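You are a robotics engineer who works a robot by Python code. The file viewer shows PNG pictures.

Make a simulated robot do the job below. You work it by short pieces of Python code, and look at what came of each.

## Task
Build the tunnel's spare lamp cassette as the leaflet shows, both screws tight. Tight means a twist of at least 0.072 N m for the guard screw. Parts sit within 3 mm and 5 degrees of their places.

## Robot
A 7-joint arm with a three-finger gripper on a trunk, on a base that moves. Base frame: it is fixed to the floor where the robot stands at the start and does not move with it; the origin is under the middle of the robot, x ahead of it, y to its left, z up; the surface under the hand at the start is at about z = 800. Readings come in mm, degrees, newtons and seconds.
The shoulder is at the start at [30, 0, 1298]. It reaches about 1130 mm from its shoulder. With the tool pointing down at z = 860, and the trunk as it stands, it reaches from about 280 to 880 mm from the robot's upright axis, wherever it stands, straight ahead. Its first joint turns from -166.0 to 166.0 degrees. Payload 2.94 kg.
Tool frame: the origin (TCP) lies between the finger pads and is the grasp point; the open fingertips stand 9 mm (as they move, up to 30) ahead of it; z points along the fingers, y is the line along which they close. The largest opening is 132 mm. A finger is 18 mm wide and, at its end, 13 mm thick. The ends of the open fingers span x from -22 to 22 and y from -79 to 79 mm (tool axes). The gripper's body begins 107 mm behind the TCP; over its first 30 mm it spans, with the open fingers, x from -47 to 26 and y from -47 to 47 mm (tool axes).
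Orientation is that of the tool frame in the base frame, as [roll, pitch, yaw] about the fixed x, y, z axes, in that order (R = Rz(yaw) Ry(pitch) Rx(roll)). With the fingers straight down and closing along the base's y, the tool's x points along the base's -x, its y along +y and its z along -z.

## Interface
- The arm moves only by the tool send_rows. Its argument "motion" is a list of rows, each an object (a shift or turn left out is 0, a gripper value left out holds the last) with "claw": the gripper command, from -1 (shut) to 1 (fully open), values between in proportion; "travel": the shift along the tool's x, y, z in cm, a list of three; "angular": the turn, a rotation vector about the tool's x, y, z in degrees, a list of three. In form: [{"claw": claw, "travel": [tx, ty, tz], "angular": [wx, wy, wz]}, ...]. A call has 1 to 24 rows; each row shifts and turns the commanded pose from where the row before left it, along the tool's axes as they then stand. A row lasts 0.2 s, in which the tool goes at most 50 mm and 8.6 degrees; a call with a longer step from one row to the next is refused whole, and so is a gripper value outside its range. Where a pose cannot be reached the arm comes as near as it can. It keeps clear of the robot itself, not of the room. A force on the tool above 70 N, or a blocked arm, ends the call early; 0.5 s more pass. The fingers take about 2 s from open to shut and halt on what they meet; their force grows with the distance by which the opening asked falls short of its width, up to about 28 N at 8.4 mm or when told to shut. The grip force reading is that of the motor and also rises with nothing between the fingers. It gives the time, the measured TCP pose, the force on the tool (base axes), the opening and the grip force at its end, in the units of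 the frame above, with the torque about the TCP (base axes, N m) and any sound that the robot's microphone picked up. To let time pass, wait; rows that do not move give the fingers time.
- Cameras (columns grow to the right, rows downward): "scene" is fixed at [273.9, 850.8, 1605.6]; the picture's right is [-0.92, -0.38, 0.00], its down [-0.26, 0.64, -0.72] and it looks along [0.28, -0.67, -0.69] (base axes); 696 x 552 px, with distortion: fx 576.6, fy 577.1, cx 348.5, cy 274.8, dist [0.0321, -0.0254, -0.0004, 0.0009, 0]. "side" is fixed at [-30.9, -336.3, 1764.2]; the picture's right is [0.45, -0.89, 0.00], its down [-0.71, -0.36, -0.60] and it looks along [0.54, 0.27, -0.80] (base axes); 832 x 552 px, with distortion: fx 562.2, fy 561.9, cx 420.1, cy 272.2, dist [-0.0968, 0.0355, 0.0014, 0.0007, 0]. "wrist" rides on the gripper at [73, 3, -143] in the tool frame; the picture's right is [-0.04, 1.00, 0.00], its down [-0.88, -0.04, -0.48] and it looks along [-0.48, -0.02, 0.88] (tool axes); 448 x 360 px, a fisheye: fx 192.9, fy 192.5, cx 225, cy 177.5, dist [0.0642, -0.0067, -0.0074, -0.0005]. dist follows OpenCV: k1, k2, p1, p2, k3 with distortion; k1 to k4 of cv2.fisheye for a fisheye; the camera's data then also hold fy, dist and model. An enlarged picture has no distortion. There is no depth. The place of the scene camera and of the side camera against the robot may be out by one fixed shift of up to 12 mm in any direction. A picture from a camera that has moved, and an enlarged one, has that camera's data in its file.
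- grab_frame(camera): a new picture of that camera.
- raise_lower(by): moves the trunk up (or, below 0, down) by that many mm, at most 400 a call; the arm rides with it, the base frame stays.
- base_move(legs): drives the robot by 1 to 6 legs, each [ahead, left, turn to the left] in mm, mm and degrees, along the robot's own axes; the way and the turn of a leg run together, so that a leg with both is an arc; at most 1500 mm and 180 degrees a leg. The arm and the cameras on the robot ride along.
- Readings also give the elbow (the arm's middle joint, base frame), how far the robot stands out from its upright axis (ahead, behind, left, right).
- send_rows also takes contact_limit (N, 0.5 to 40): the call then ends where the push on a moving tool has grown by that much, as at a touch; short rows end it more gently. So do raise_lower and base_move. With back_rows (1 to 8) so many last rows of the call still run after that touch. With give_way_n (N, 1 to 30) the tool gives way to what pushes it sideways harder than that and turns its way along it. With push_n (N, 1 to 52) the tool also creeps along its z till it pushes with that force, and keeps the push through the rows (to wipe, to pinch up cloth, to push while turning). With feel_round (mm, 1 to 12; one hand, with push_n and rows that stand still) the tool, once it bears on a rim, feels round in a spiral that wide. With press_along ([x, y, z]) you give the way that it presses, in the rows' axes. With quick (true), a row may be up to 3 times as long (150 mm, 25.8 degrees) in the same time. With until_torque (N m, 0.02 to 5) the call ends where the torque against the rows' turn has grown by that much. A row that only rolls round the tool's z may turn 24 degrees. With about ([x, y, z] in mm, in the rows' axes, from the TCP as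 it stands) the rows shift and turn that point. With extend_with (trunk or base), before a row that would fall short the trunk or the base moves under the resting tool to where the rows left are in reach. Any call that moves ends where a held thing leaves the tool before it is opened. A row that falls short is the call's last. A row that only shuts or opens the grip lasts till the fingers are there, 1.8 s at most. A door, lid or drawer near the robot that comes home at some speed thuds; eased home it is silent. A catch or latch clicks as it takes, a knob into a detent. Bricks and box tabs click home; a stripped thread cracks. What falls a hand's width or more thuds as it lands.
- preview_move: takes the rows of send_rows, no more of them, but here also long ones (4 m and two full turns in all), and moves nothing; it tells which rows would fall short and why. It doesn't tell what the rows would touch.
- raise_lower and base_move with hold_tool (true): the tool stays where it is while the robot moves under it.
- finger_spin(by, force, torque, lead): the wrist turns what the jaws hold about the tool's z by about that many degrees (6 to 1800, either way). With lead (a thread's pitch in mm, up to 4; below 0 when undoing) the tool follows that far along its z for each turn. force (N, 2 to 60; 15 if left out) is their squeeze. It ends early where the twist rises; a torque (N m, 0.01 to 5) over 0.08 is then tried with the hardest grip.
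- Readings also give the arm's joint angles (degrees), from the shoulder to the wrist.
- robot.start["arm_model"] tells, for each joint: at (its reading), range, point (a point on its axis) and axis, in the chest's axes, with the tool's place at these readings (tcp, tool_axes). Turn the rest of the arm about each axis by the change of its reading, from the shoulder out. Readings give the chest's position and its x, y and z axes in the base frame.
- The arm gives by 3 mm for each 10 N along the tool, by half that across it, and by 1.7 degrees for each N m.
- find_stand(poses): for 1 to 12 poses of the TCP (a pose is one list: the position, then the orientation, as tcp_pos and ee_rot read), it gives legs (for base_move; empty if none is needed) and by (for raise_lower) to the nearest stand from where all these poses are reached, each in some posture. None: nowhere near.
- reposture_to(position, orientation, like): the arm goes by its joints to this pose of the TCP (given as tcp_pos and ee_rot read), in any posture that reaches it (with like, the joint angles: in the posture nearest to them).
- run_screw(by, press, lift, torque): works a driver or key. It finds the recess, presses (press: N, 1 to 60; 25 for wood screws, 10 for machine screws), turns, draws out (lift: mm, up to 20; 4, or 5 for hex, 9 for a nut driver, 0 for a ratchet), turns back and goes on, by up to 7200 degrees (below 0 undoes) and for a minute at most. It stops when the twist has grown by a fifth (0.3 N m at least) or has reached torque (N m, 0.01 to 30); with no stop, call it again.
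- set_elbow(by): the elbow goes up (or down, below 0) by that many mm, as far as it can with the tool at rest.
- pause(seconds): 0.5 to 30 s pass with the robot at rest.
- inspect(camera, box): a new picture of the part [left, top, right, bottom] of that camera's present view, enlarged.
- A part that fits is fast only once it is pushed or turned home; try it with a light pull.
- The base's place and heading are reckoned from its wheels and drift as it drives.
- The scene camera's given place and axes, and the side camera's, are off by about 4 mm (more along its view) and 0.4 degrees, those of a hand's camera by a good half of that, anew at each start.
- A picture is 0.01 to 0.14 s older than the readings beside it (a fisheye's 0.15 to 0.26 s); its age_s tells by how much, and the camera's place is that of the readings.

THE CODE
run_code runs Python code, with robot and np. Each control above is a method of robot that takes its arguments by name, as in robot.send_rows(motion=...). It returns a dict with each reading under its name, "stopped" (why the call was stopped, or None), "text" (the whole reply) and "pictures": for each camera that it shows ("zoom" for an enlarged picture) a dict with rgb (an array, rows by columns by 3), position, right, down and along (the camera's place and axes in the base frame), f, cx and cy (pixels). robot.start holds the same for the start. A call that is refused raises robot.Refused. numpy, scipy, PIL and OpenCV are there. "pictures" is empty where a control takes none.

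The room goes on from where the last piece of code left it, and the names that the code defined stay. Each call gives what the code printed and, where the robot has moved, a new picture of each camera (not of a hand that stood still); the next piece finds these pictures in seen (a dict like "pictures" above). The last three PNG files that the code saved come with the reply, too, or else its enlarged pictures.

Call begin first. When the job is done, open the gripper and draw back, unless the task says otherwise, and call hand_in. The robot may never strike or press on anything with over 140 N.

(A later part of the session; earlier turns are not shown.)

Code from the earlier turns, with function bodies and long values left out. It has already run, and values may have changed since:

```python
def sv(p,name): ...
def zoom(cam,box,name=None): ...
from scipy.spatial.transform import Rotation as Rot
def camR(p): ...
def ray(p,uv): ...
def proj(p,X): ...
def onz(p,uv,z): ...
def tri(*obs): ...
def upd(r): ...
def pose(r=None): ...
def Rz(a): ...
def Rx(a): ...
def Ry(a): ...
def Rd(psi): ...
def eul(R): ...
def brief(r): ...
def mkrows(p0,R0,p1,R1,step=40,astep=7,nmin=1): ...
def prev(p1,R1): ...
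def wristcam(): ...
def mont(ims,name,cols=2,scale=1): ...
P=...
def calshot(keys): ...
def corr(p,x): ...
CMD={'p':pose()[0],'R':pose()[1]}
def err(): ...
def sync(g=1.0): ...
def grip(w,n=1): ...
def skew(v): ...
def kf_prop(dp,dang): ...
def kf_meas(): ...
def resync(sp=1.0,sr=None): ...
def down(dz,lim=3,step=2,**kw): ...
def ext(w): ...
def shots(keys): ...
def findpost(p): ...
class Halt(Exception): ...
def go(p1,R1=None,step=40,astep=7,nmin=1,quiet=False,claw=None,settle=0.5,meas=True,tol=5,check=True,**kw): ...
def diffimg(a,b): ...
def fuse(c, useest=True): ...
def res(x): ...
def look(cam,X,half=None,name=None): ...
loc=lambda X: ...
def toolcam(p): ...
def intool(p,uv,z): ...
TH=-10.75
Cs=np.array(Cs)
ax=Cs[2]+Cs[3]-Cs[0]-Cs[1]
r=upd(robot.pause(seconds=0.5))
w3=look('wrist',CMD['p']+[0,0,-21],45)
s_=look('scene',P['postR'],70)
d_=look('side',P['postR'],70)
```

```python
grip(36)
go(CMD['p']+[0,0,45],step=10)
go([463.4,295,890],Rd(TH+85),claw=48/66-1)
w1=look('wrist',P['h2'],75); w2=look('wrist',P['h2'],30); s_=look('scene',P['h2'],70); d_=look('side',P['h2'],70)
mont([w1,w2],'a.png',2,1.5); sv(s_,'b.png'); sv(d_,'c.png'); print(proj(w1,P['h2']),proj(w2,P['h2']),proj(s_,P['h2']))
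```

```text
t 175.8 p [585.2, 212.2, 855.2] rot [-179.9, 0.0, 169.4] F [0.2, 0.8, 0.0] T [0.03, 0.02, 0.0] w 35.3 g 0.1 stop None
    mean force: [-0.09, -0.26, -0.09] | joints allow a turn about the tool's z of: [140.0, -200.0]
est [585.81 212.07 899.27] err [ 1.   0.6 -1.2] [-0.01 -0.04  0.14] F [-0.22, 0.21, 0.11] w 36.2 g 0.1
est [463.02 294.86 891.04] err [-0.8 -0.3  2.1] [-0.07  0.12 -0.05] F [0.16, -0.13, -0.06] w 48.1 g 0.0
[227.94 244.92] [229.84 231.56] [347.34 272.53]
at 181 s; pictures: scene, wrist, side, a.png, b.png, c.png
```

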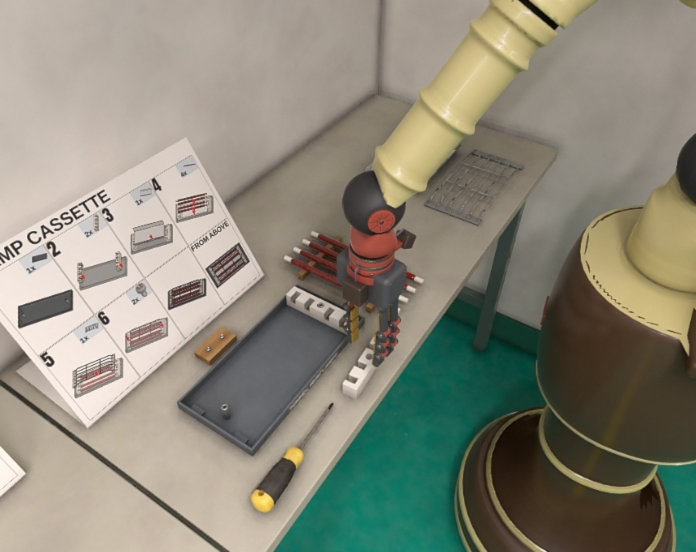

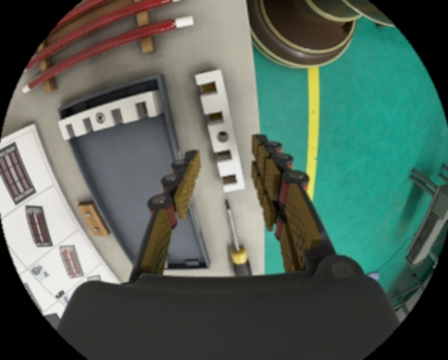

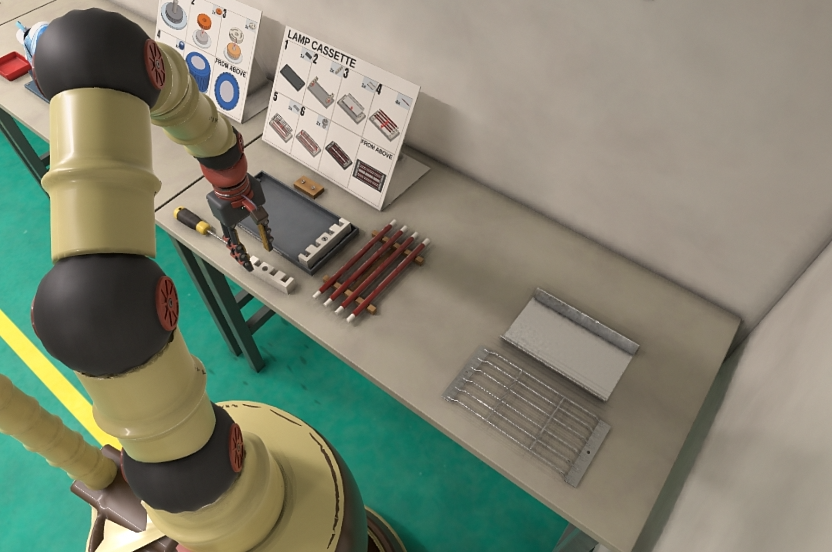

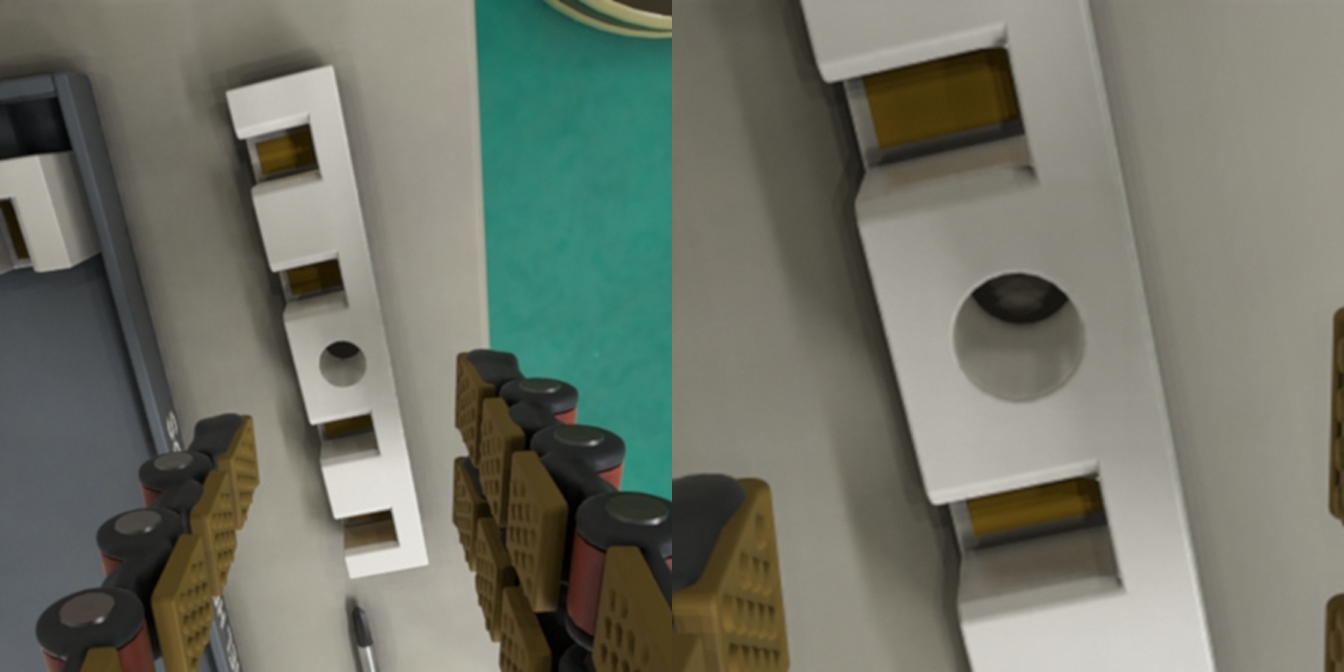

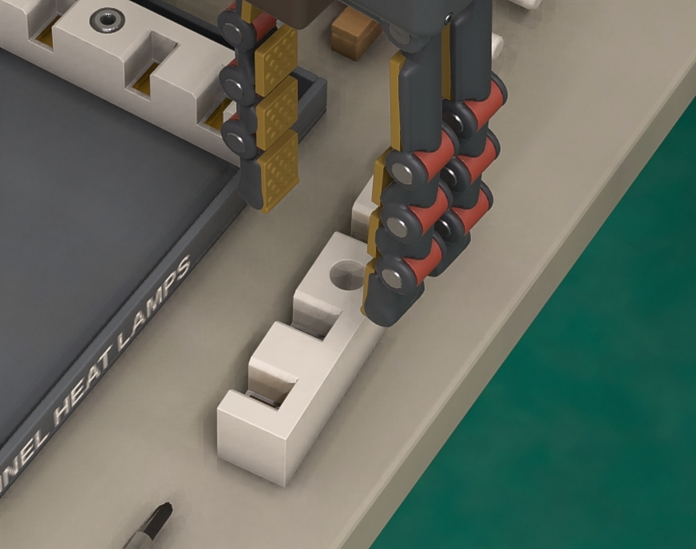

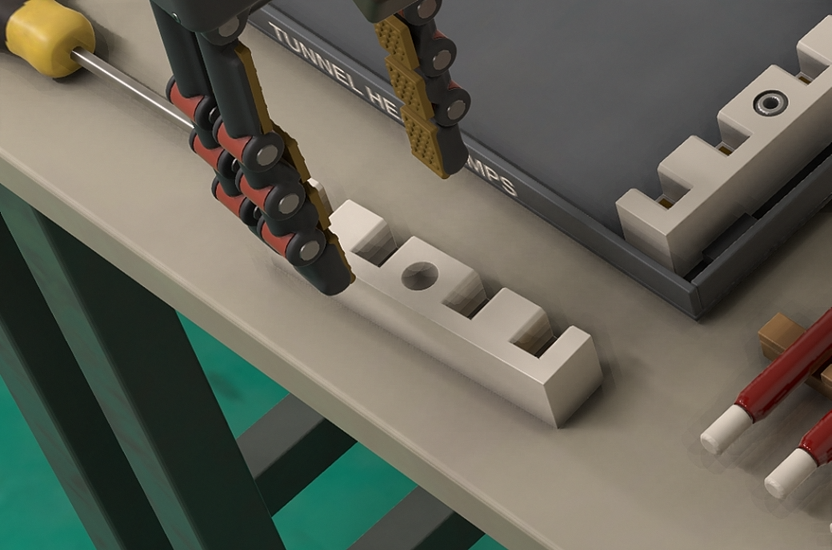

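```python
Xh,e=tri((w2,((1019-672)/1.5,337/1.5)),(s_,(348,275)),(d_,(420,275.5))); print(Xh,e,onz(w2,((1019-672)/1.5,337/1.5),828.5))
C=np.array([onz(w1,np.array(a)/1.5,828.5) for a in [(226,91),(332,65),(350,577),(428,565)]])
ax=(C[2]+C[3]-C[0]-C[1])/2; psi2=np.degrees(np.arctan2(ax[1],ax[0])); print(np.linalg.norm(ax),psi2,C.mean(0))
c=onz(w2,((1019-672)/1.5,337/1.5),828.5)
go([c[0],c[1],868],Rd(psi2))
go([c[0],c[1],848.5],step=5,contact_limit=4)
r=grip(21); r=upd(robot.pause(seconds=0.5)); brief(r)
if not 24<r['gripper_width']<28: raise Halt('width')
go(CMD['p']+[0,0,8],step=2)
go(CMD['p']+[0,0,50],step=12)
go([P['postL'][0],P['postL'][1],905],Rd(TH),step=25)
go([P['postL'][0],P['postL'][1],890],Rd(TH),step=10)
w3=look('wrist',CMD['p']+[0,0,-21],45); w4=look('wrist',CMD['p']+[0,0,-21],110); s_=look('scene',P['postL']+[0,0,15],70); d_=look('side',P['postL']+[0,0,15],70)
mont([w3,w4],'a.png',2,1.5); sv(s_,'b.png'); sv(d_,'c.png')
```

```text
[463.31 284.97 828.78] [0.59, 0.42, 0.71] [462.97 284.56 828.5 ]
140.20319240044103 83.77947552182692 [463.03 284.39 828.5 ]
est [462.94 284.6  868.11] err [-0.17  0.04  0.4 ] [-0.03 -0.3  -0.38] F [0.35, -0.22, -0.01] w 48.1 g 0.0
est [463.   284.66 848.22] err [ 0.03  0.34 -1.1 ] [-0.02 -0.15 -0.32] F [0.25, -0.14, -0.25] w 48.1 g 0.2
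t 185.6 p [462.5, 283.6, 848.9] rot [-179.7, -0.2, -96.0] F [-0.3, -0.3, -0.9] T [0.02, 0.0, 0.01] w 25.8 g 16.2 stop None
    mean force: [0.15, -0.4, 0.0] | joints allow a turn about the tool's z of: [220.0, -120.0]
t 186.1 p [462.5, 283.6, 848.9] rot [-179.7, -0.2, -96.0] F [-0.3, -0.9, -0.6] T [-0.01, -0.01, 0.01] w 25.8 g 16.4 stop None
    mean force: [-0.38, -0.07, -0.01]
est [463.04 284.55 856.45] err [ 0.2  -0.46  1.18] [-0.22 -0.21  0.32] F [0.17, -0.29, -1.99] w 25.8 g 16.1
est [463.01 284.56 906.35] err [-0.14  0.05 -0.55] [-0.2  -0.19  0.28] F [-0.03, -0.12, -1.75] w 25.8 g 16.6
est [636.28 467.81 904.96] err [ 2.17  1.06 -0.2 ] [ 0.16 -0.23  0.15] F [-0.11, -0.08, -1.85] w 25.8 g 16.5
est [635.19 467.67 889.52] err [-0.43  1.06 -1.5 ] [ 0.16 -0.23  0.15] F [0.34, 0.01, -1.88] w 25.8 g 16.6
at 195 s; pictures: scene, wrist, side, a.png, b.png, c.png
```

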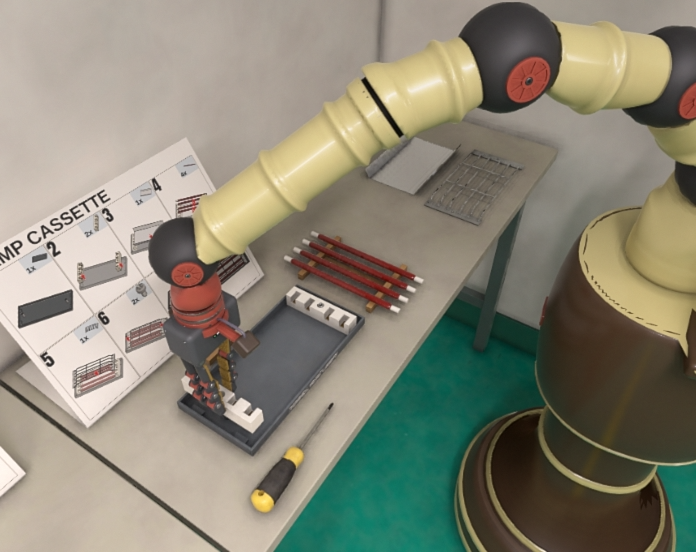

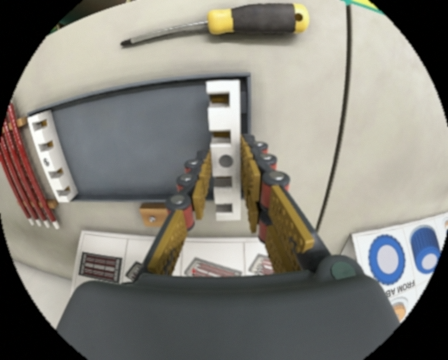

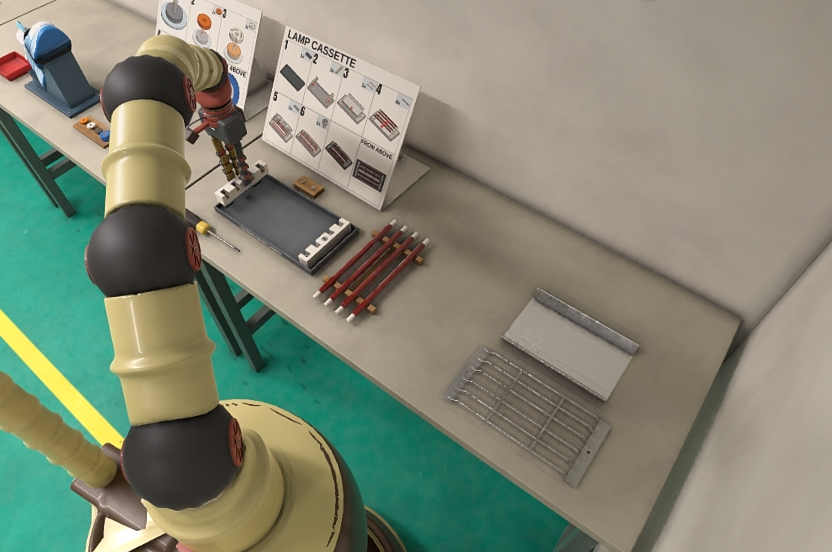

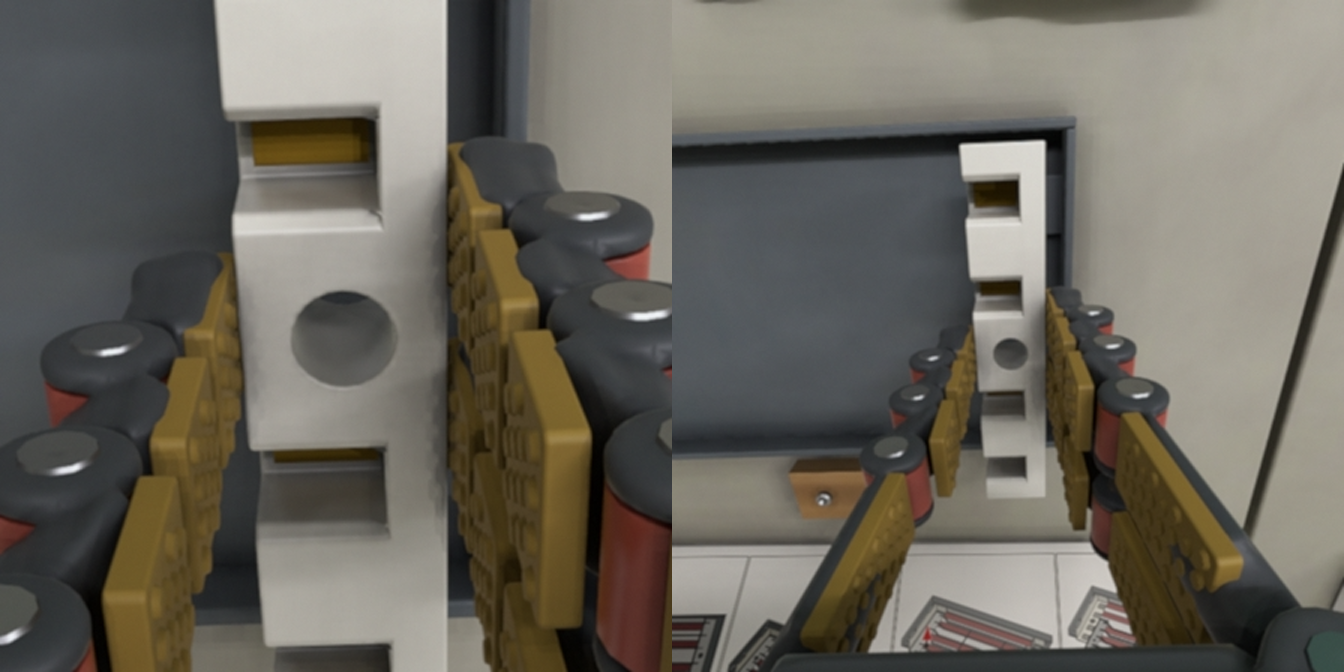

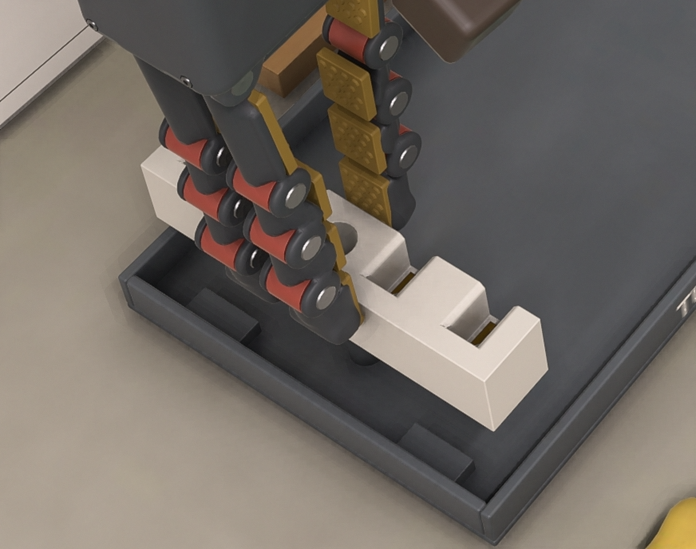

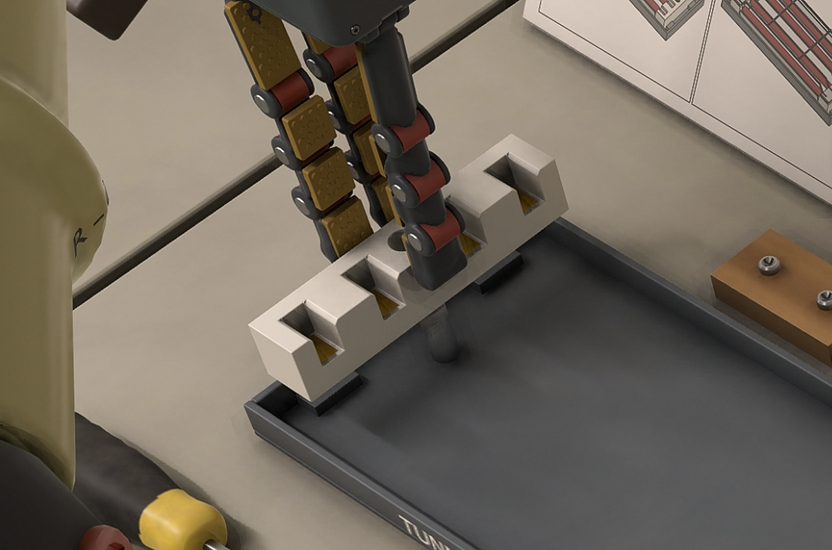

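```python
Cs=[]
for a,b in [((541,320),(291,351)),((486,380),(248,324)),((141,165),(512,134))]:
    X,e=tri((s_,a),(d_,b)); Cs.append(X); print(X,e)
ax=Cs[2]-Cs[1]; cen=(Cs[0]+Cs[2])/2; print(cen-P['postL'],np.degrees(np.arctan2(ax[1],ax[0])),np.linalg.norm(ax))
ht=intool(w3,(344.5/1.5,339/1.5),20.4)
bt=CMD['p']+CMD['R']@ht-P['postL']; print('by tool',ht,bt)
print([intool(w4,(np.array(a)-[672,0])/1.5,20.4) for a in [(959,143),(1046,140),(987,497),(1045,496)]])
dd=-(0.6*(cen-P['postL'])+0.4*bt); dd[2]=-3; print(dd)
assert np.abs(dd[:2]).max()<2.5
go(CMD['p']+dd,step=2)
r=down(38,4,1.7); r=upd(robot.pause(seconds=0.5)); brief(r)
w3=look('wrist',CMD['p']+[0,0,-21],45); s_=look('scene',P['postL'],70); d_=look('side',P['postL'],70)
mont([w3],'a.png',1,1.5); sv(s_,'b.png'); sv(d_,'c.png')
```

```text
[564.59 469.59 869.33] [1.02, 1.02]
[569.25 494.1  869.59] [0.68, 0.68]
[706.67 467.89 868.97] [0.18, 0.18]
[ 0.3   1.4  35.07] -10.798528395340984 139.89407213459992
by tool [-0.52  0.42 20.4 ] [ 0.45  0.65 35.03]
[array([ 70.4 , -12.55,  20.4 ]), array([70.05, 14.07, 20.4 ]), array([-70.07, -13.05,  20.4 ]), array([-70.53,  13.05,  20.4 ])]
[-0.36 -1.1  -3.  ]
est [634.78 466.46 886.61] err [-0.23 -0.47  0.38] [ 0.17 -0.24  0.14] F [0.15, 0.08, -2.16] w 25.8 g 16.4
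t 199.5 p [633.6, 465.6, 865.5] rot [179.7, 0.3, 169.4] F [2.7, 0.9, -3.3] T [0.09, -0.07, -0.05] w 25.8 g 16.7 stop stopped in row 14: the force on the tool changed by as much as was asked; the commanded pose now lies on the row's line, as far along as the tool got
    joints allow a turn about the tool's z of: [120.0, -220.0] | stopped in row 14: the force on the tool changed by as much as was asked; the commanded pose now lies on the row's line, as far along as the tool got
t 200.0 p [633.6, 465.6, 865.5] rot [179.7, 0.3, 169.4] F [1.9, 1.6, -3.9] T [0.07, -0.04, 0.0] w 25.8 g 17.0 stop None
    mean force: [2.31, 1.89, -3.24]
at 200 s; pictures: scene, wrist, side, a.png, b.png, c.png
```

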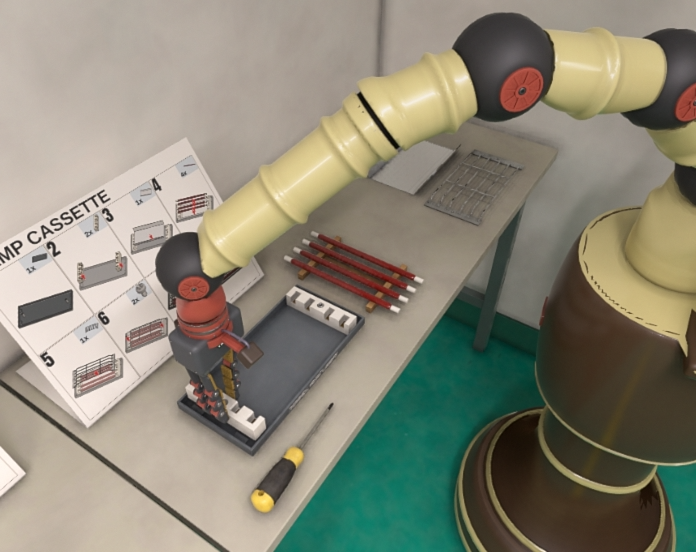

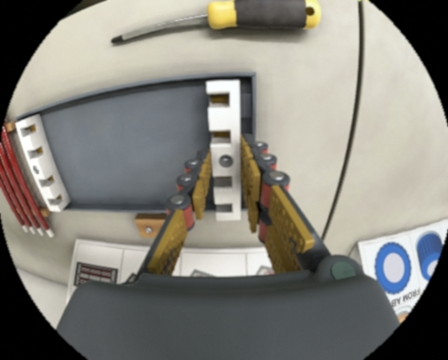

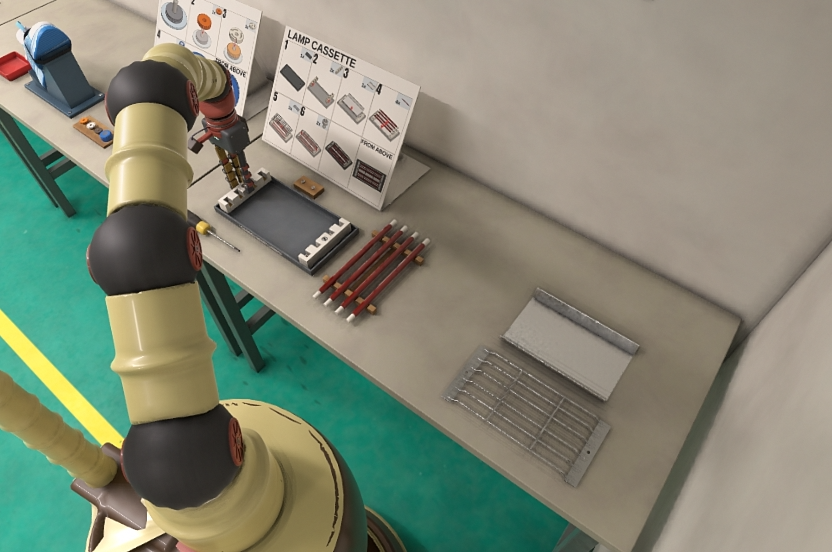

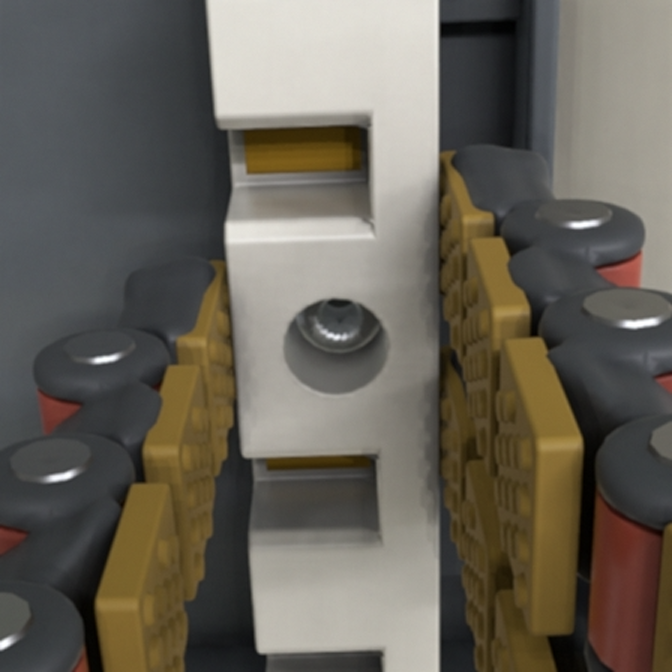

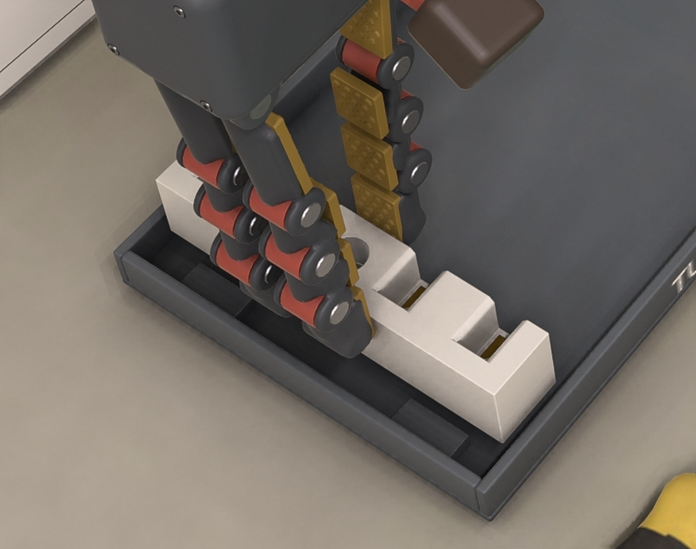

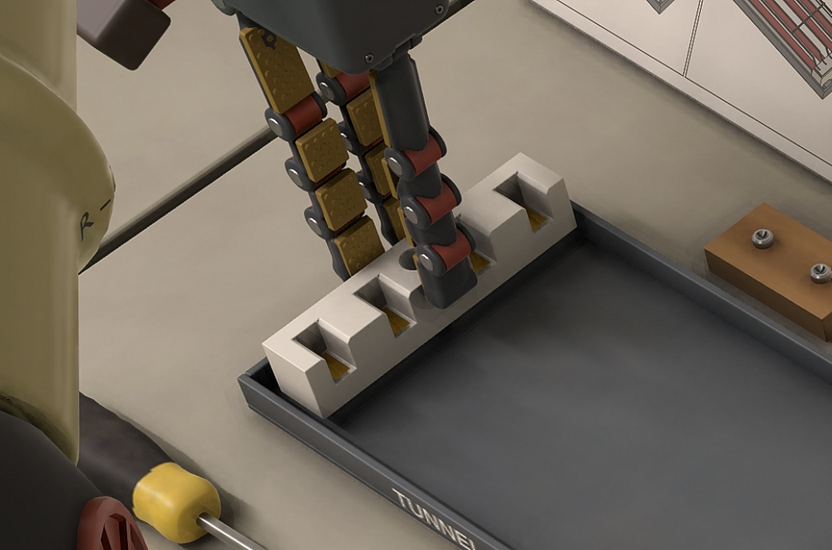

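```python
go(CMD['p']+[0.7,0.5,0])
r=down(16,5,1.2); r=upd(robot.pause(seconds=0.5)); brief(r)
w3=look('wrist',CMD['p']+[0,0,-21],45); s_=look('scene',P['postL'],70)
mont([w3],'a.png',1,1.5); sv(s_,'b.png')
```

```text
est [634.85 465.98 866.29] err [ 0.9 -0.2  1.3] [ 0.05 -0.32  0.04] F [-0.61, 1.23, -1.89] w 25.8 g 16.6
t 204.5 p [635.6, 465.5, 852.9] rot [179.9, 0.3, 169.3] F [0.3, 0.3, -2.0] T [0.03, -0.03, -0.04] w 25.8 g 16.4 stop stopped in row 14: the force on the tool changed by as much as was asked; the commanded pose now lies on the row's line, as far along as the tool got
    joints allow a turn about the tool's z of: [120.0, -220.0] | stopped in row 14: the force on the tool changed by as much as was asked; the commanded pose now lies on the row's line, as far along as the tool got
t 205.0 p [635.7, 466.9, 854.2] rot [180.0, 0.3, 169.3] F [-0.6, -0.4, -0.1] T [-0.05, 0.01, 0.0] w 25.8 g 16.7 stop None
    mean force: [-0.01, -0.62, -0.06]
at 205 s; pictures: scene, wrist, side, a.png, b.png
```

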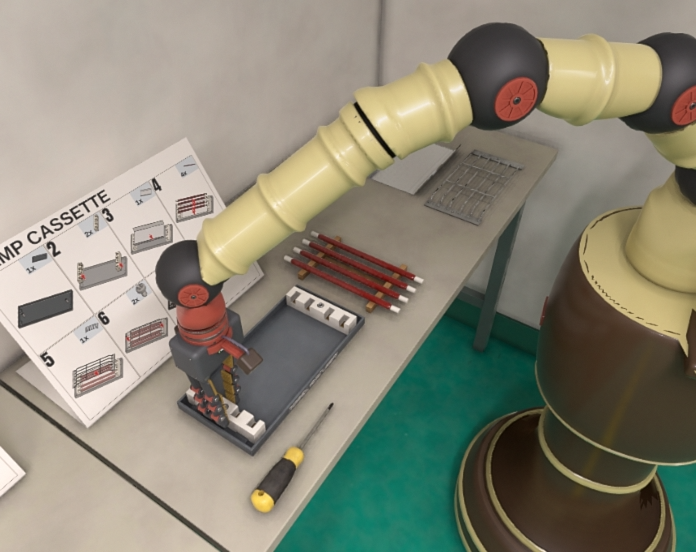

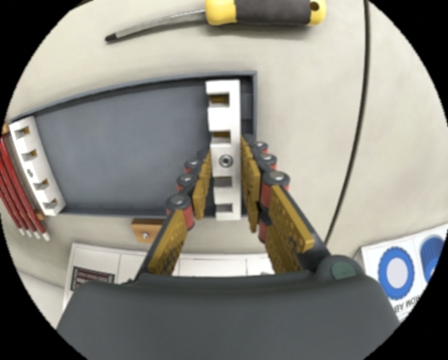

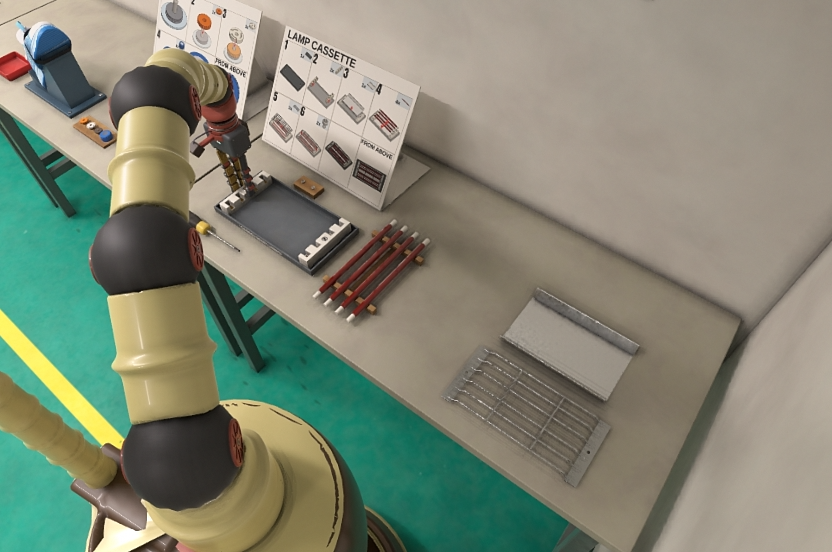

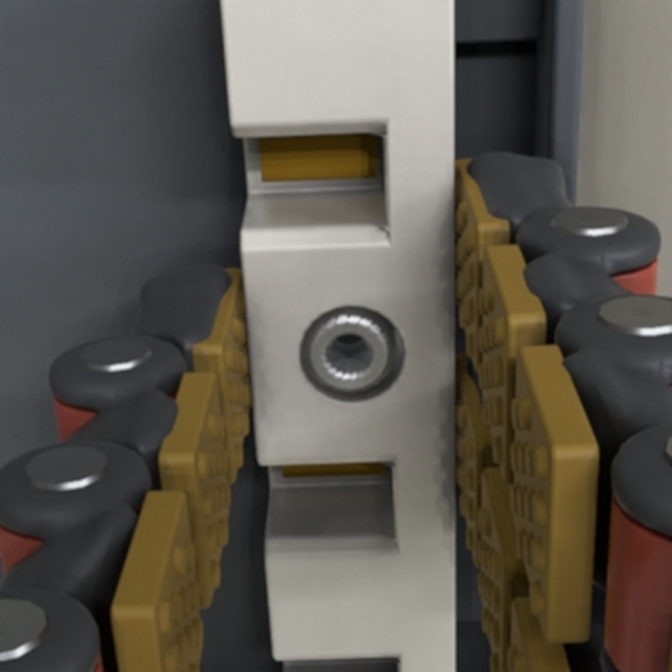

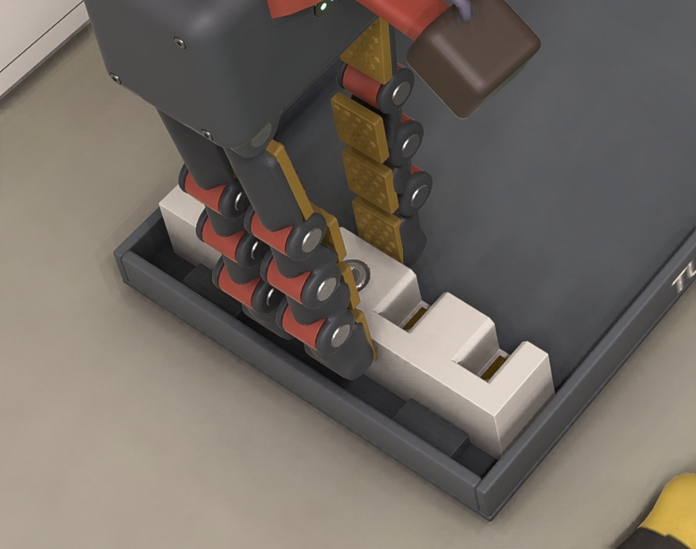

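```python
grip(36)
go(CMD['p']+[0,0,50],step=10)
TC=(P['postL']+P['postR'])/2
go([TC[0],TC[1],930],Rd(TH+90),claw=1)
t1=look('wrist',P['postL'],70); t2=look('wrist',P['postR']+[0,10,0],70)
mont([t1,t2],'a.png',2,1.5)
RC=(P['rFL']+P['rFR']+P['rNL']+P['rNR'])/4; print(RC)
go([560,0,930],Rd(TH+90))
go([RC[0]+10,RC[1]+70,900],Rd(TH+90))
w1=look('wrist',RC,110,'b.png')
```

```text
t 205.9 p [635.7, 466.9, 853.8] rot [-179.9, 0.2, 169.3] F [0.4, 0.1, -0.2] T [-0.05, 0.0, 0.01] w 35.8 g 0.0 stop None
    mean force: [-0.11, -0.14, 0.06] | joints allow a turn about the tool's z of: [120.0, -220.0]
est [634.98 466.36 902.84] err [-1.   1.4 -0.1] [-0.14 -0.13  0.04] F [-0.08, 0.41, 0.02] w 35.8 g 0.0
est [610.73 339.82 930.95] err [-0.6   0.71  2.  ] [0.27 0.36 0.05] F [0.24, 0.3, 0.12] w 132.1 g 0.1
[ 582.25 -345.42  824.22]
est [560.57  -0.29 930.2 ] err [ 0.9 -0.5  0.4] [ 0.1  -0.02  0.05] F [0.1, -0.08, 0.21] w 132.1 g 0.1
est [ 592.3  -275.59  898.23] err [ 0.05 -0.38 -2.9 ] [ 0.2  -0.04  0.05] F [-0.21, 0.0, 0.24] w 132.1 g 0.0
at 217 s; pictures: scene, wrist, side, a.png, b.png
```

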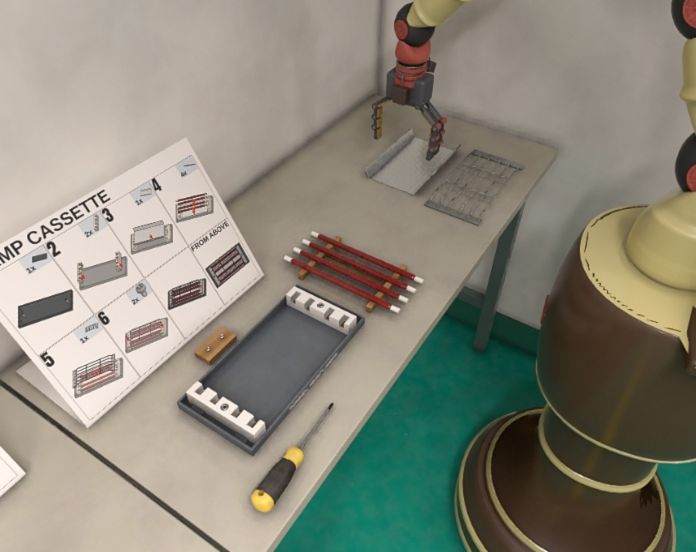

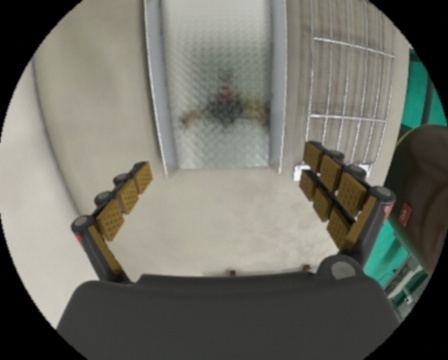

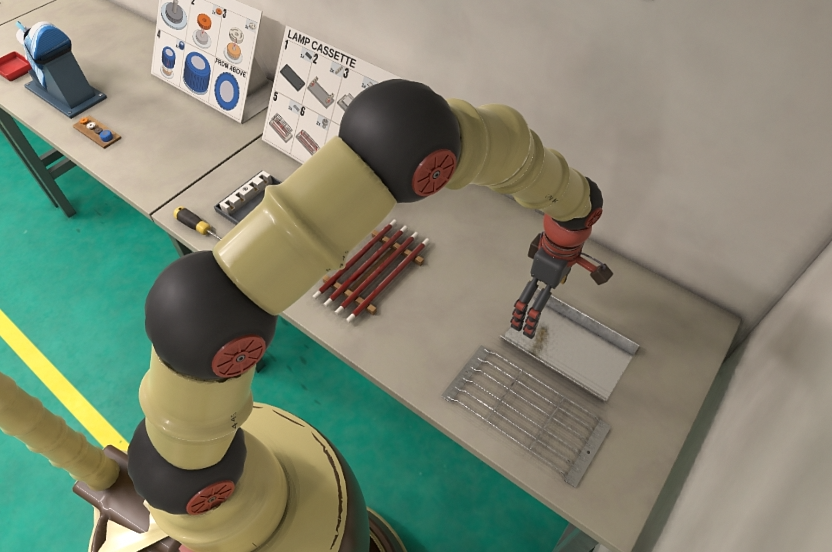

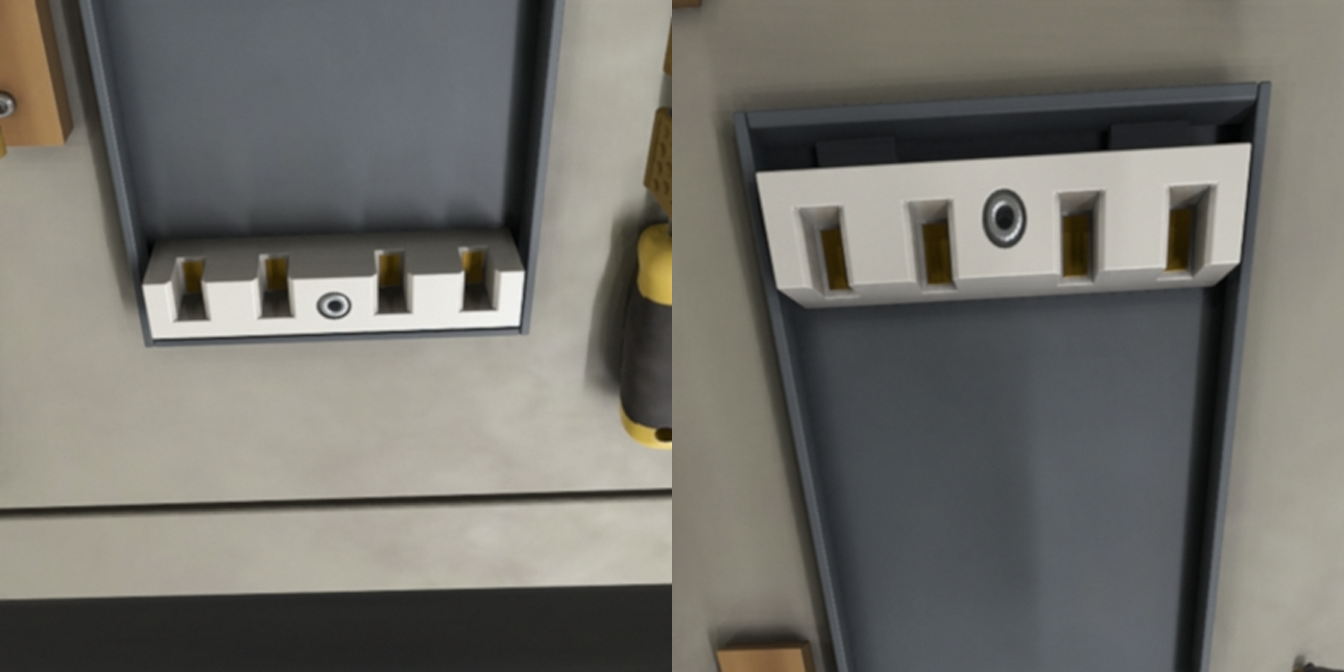

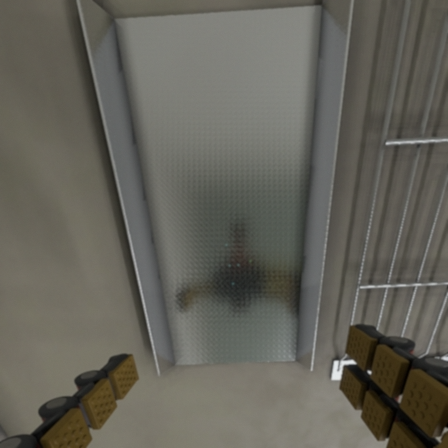

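```python
go([RC[0]+18,RC[1]+100,880],Rd(TH+90))
a1=look('wrist',P['rFL']+[-6,0,-12],32); a2=look('wrist',P['rNL']+[6,0,-12],32)
go([RC[0]-15,RC[1]-90,880],Rd(TH+90))
b1=look('wrist',P['rFR']+[-6,0,-12],32); b2=look('wrist',P['rNR']+[6,0,-12],32)
mont([a1,a2,b1,b2],'a.png',2,1.5)
for p,k in ((a1,'rFL'),(a2,'rNL'),(b1,'rFR'),(b2,'rNR')): print(k,proj(p,P[k])*1.5)
```

```text
est [ 600.38 -245.24  879.93] err [ 0.35  0.52 -0.2 ] [ 0.2  -0.04  0.05] F [-0.39, 0.42, -0.06] w 132.1 g 0.1
est [ 566.42 -435.28  878.98] err [-1.95  0.32 -2.4 ] [ 0.2  -0.04  0.05] F [-0.16, -0.29, 0.1] w 132.1 g 0.0
rFL [277.3  392.49]
rNL [390.77 375.98]
rFR [290.84 397.4 ]
rNR [388.23 367.36]
at 222 s; pictures: scene, wrist, side, a.png
```

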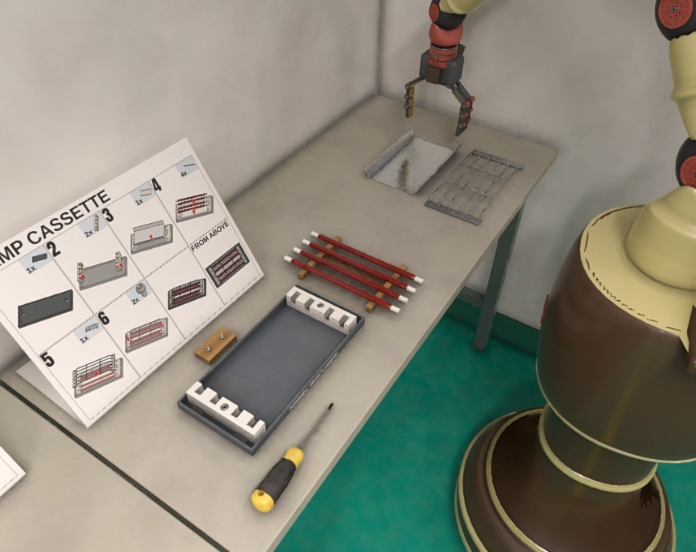

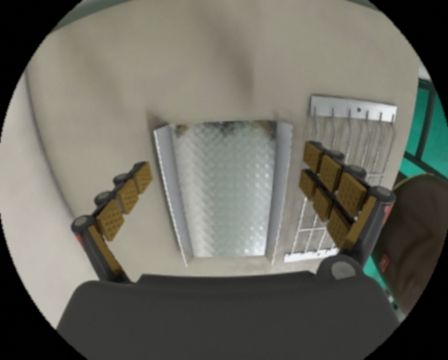

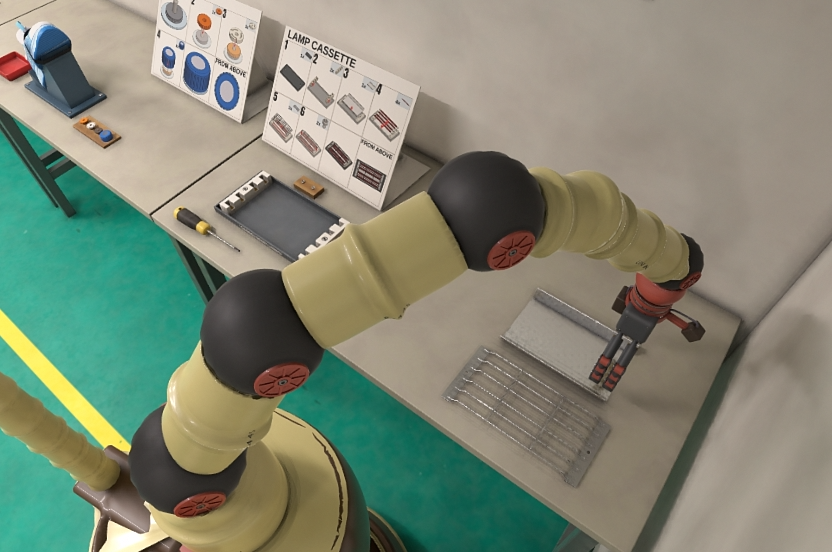

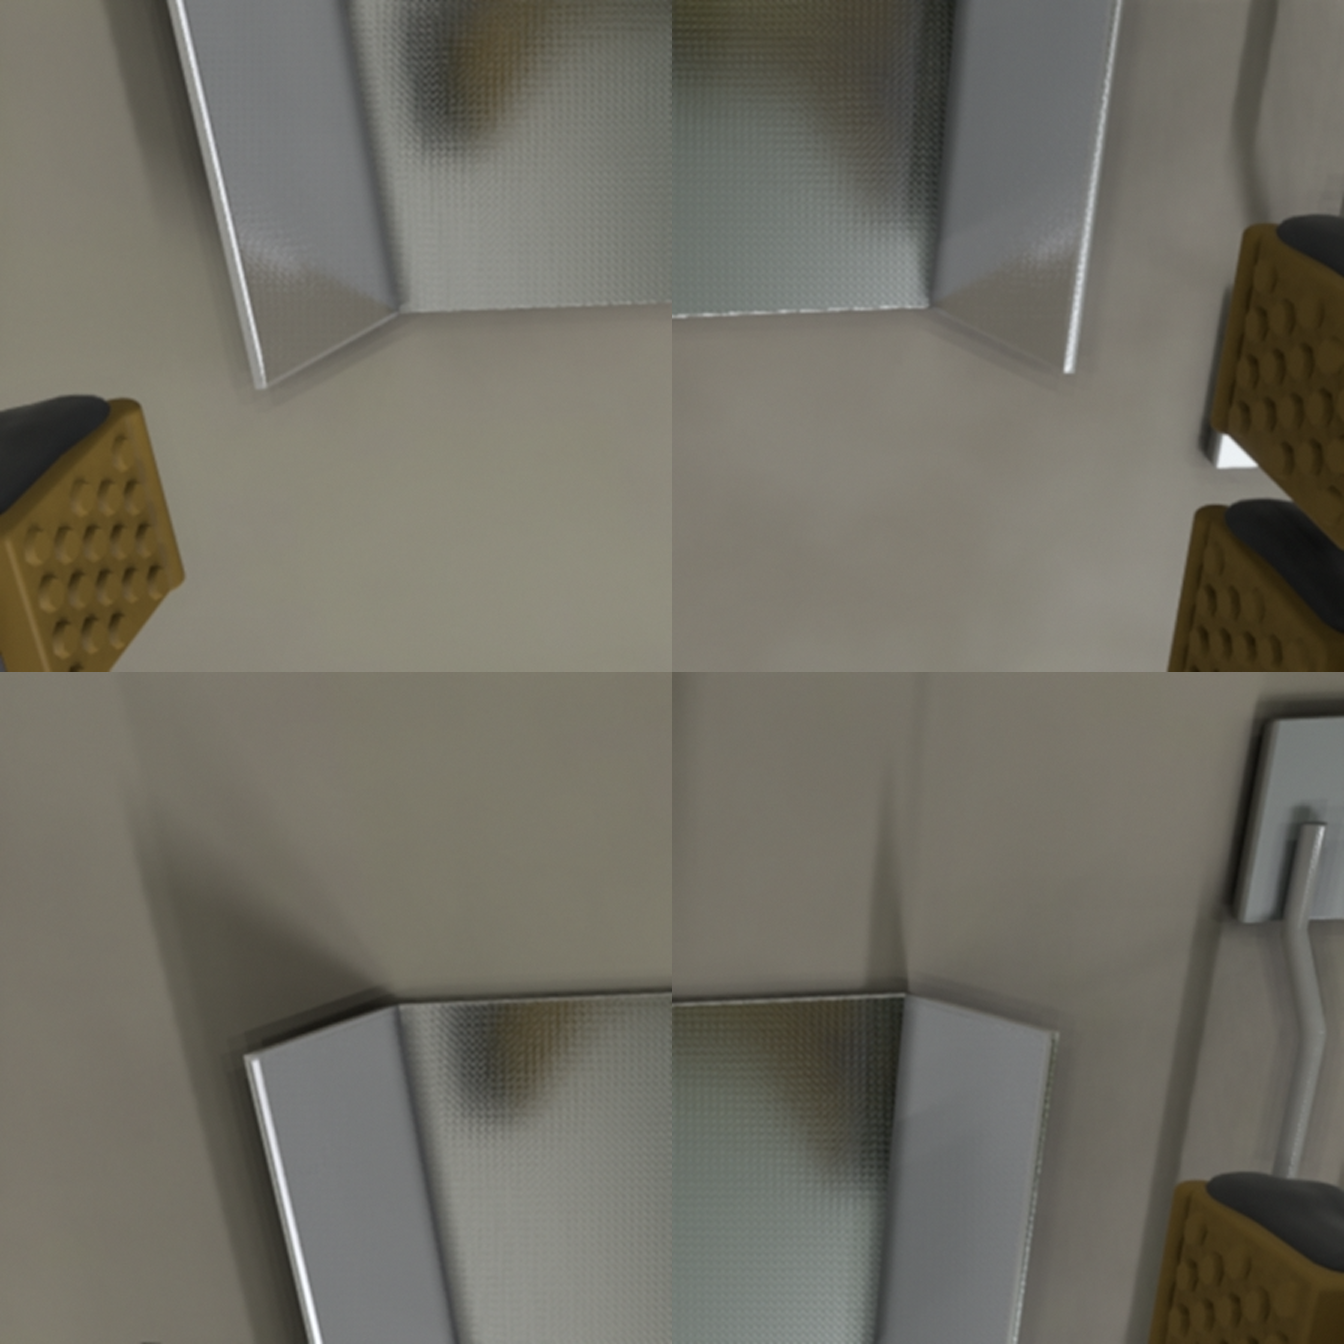

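```python
def m(uv,k,cols=2,sc=1.5,w=672): return (np.array(uv)-[k%cols*w,k//cols*w])/sc
base=[onz(p,m(uv,k),801.2) for k,(p,uv) in enumerate([(a1,(401,312)),(a2,(929,307)),(b1,(400,1004)),(b2,(906,994))])]
base=np.array(base); print(base)
RB=base.mean(0); av=(base[0]+base[1]-base[2]-base[3])/2; Lr=np.linalg.norm(av); av/=Lr; au=np.cross(av,[0,0,1]); psiR=np.degrees(np.arctan2(au[1],au[0])); print(RB,Lr,psiR)
locr=lambda X:np.array([(X-RB)@au,(X-RB)@av,X[2]])
print([locr(b) for b in base])
for k,(p,uv,key,c1,c2) in enumerate([(a1,(261,387),'rFL',(41,250),(390,19)),(a2,(1069,373),'rNL',(245,326),(297,139)),(b1,(251,1057),'rFR',(219,93),(650,166)),(b2,(1054,1032),'rNR',(410,155),(569,305))]):
    o,d=ray(p,m(uv,k)); t=((base[k]-o)@av)/(d@av); print(key,locr(o+d*t),locr(onz(p,m(uv,k),823)),locr(P[key]))
U=Rz(TH)@np.array([1.,0,0]); V=Rz(TH)@np.array([0,1.,0])
loct=lambda X:np.array([(X-TC)@U,(X-TC)@V,X[2]])
print('tray',[loct(P[k]) for k in ('tFL','tNL','tFR','tNR')])
for uv in [(734,114),(747,127),(1271,82),(1257,98)]: print(loct(onz(t2,m(uv,1),820)))
for uv in [(756,171),(1251,143),(777,290),(1240,264),(1005,218)]: print('hR',loct(onz(t2,m(uv,1),834)))
for uv in [(143,284),(524,270),(153,338),(520,326),(334,305)]: print('hL',loct(onz(t1,m(uv,0),834)))
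```

```text
[[ 665.36 -245.93  801.2 ]
 [ 543.69 -222.59  801.2 ]
 [ 623.73 -471.02  801.2 ]
 [ 501.75 -447.52  801.2 ]]
[ 583.64 -346.77  801.2 ] 228.85434647770856 -10.520188811086303
[array([ 61.94, 114.06, 801.2 ]), array([-61.94, 114.79, 801.2 ]), array([  62.11, -114.84,  801.2 ]), array([ -62.11, -114.01,  801.2 ])]
rFL [ 72.84 114.06 824.23] [ 73.33 114.57 823.  ] [ 71.14 114.9  824.07]
rNL [-72.56 114.79 824.8 ] [-73.19 115.54 823.  ] [-72.37 115.72 823.4 ]
rFR [  72.53 -114.84  825.33] [  73.46 -114.29  823.  ] [  68.5  -113.15  824.95]
rNR [ -72.92 -114.01  824.42] [ -73.41 -113.68  823.  ] [ -73.7  -113.17  824.47]
tray [array([ 77.28, 159.12, 819.85]), array([-76.93, 159.67, 820.26]), array([  76.47, -159.9 ,  820.16]), array([ -76.2 , -158.98,  819.56])]
[  77.76 -161.99  820.  ]
[  74.66 -159.13  820.  ]
[ -78.48 -161.73  820.  ]
[ -74.91 -158.64  820.  ]
hR [  70.11 -145.13  834.  ]
hR [ -70.46 -144.78  834.  ]
hR [  70.43 -118.37  834.  ]
hR [ -70.7 -118.4  834. ]
hR [  -0.41 -131.93  834.  ]
hL [ 70.67 116.01 834.  ]
hL [-69.27 115.71 834.  ]
hL [ 70.69 142.12 834.  ]
hL [-69.78 142.28 834.  ]
hL [  0.62 128.98 834.  ]
at 222 s; pictures: none, as the robot has not moved
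```

```python
def Raxis(ax,a): return Rot.from_rotvec(np.array(ax,float)/np.linalg.norm(ax)*a,degrees=True).as_matrix()
Rr=Raxis(av,-25)@Rd(psiR+90)
top=RB+au*(-72.7); top[2]=824.5
Pg=top+Rr[:,2]*(12-26.8); print(Pg,Rr[:,2])
go([520,-340,910],Rd(TH+90),claw=16/66-1)
go(Pg-Rr[:,2]*45,Rr)
go(Pg-Rr[:,2]*18,Rr,step=8,contact_limit=3)
w2=look('wrist',top,32); s_=look('scene',top); d_=look('side',top)
mont([w2],'a.png',1,1.5); sv(s_,'b.png'); sv(d_,'c.png'); print(proj(w2,top)*1.5,proj(w2,CMD['p']+Rr[:,2]*18+Rr[:,2]*14.8)*1.5)
```

```text
[ 506.01 -332.35  837.91] [ 0.42 -0.08 -0.91]
est [ 519.84 -339.57  909.22] err [-0.5  1.4 -2.5] [ 0.15  0.28 -0.05] F [-0.06, 0.12, -0.33] w 16.0 g 0.0
est [ 487.33 -328.72  879.05] err [0.09 0.58 1.4 ] [ 0.2  -0.04 -0.08] F [-0.17, 0.28, -0.01] w 16.0 g 0.0
est [ 498.31 -330.7   854.24] err [-1.03  1.26  0.07] [ 0.2  -0.04 -0.08] F [-0.16, -0.07, -0.38] w 16.0 g 0.1
[336.93 342.63] [339.47 345.2 ]
at 229 s; pictures: scene, wrist, side, a.png, b.png, c.png
```

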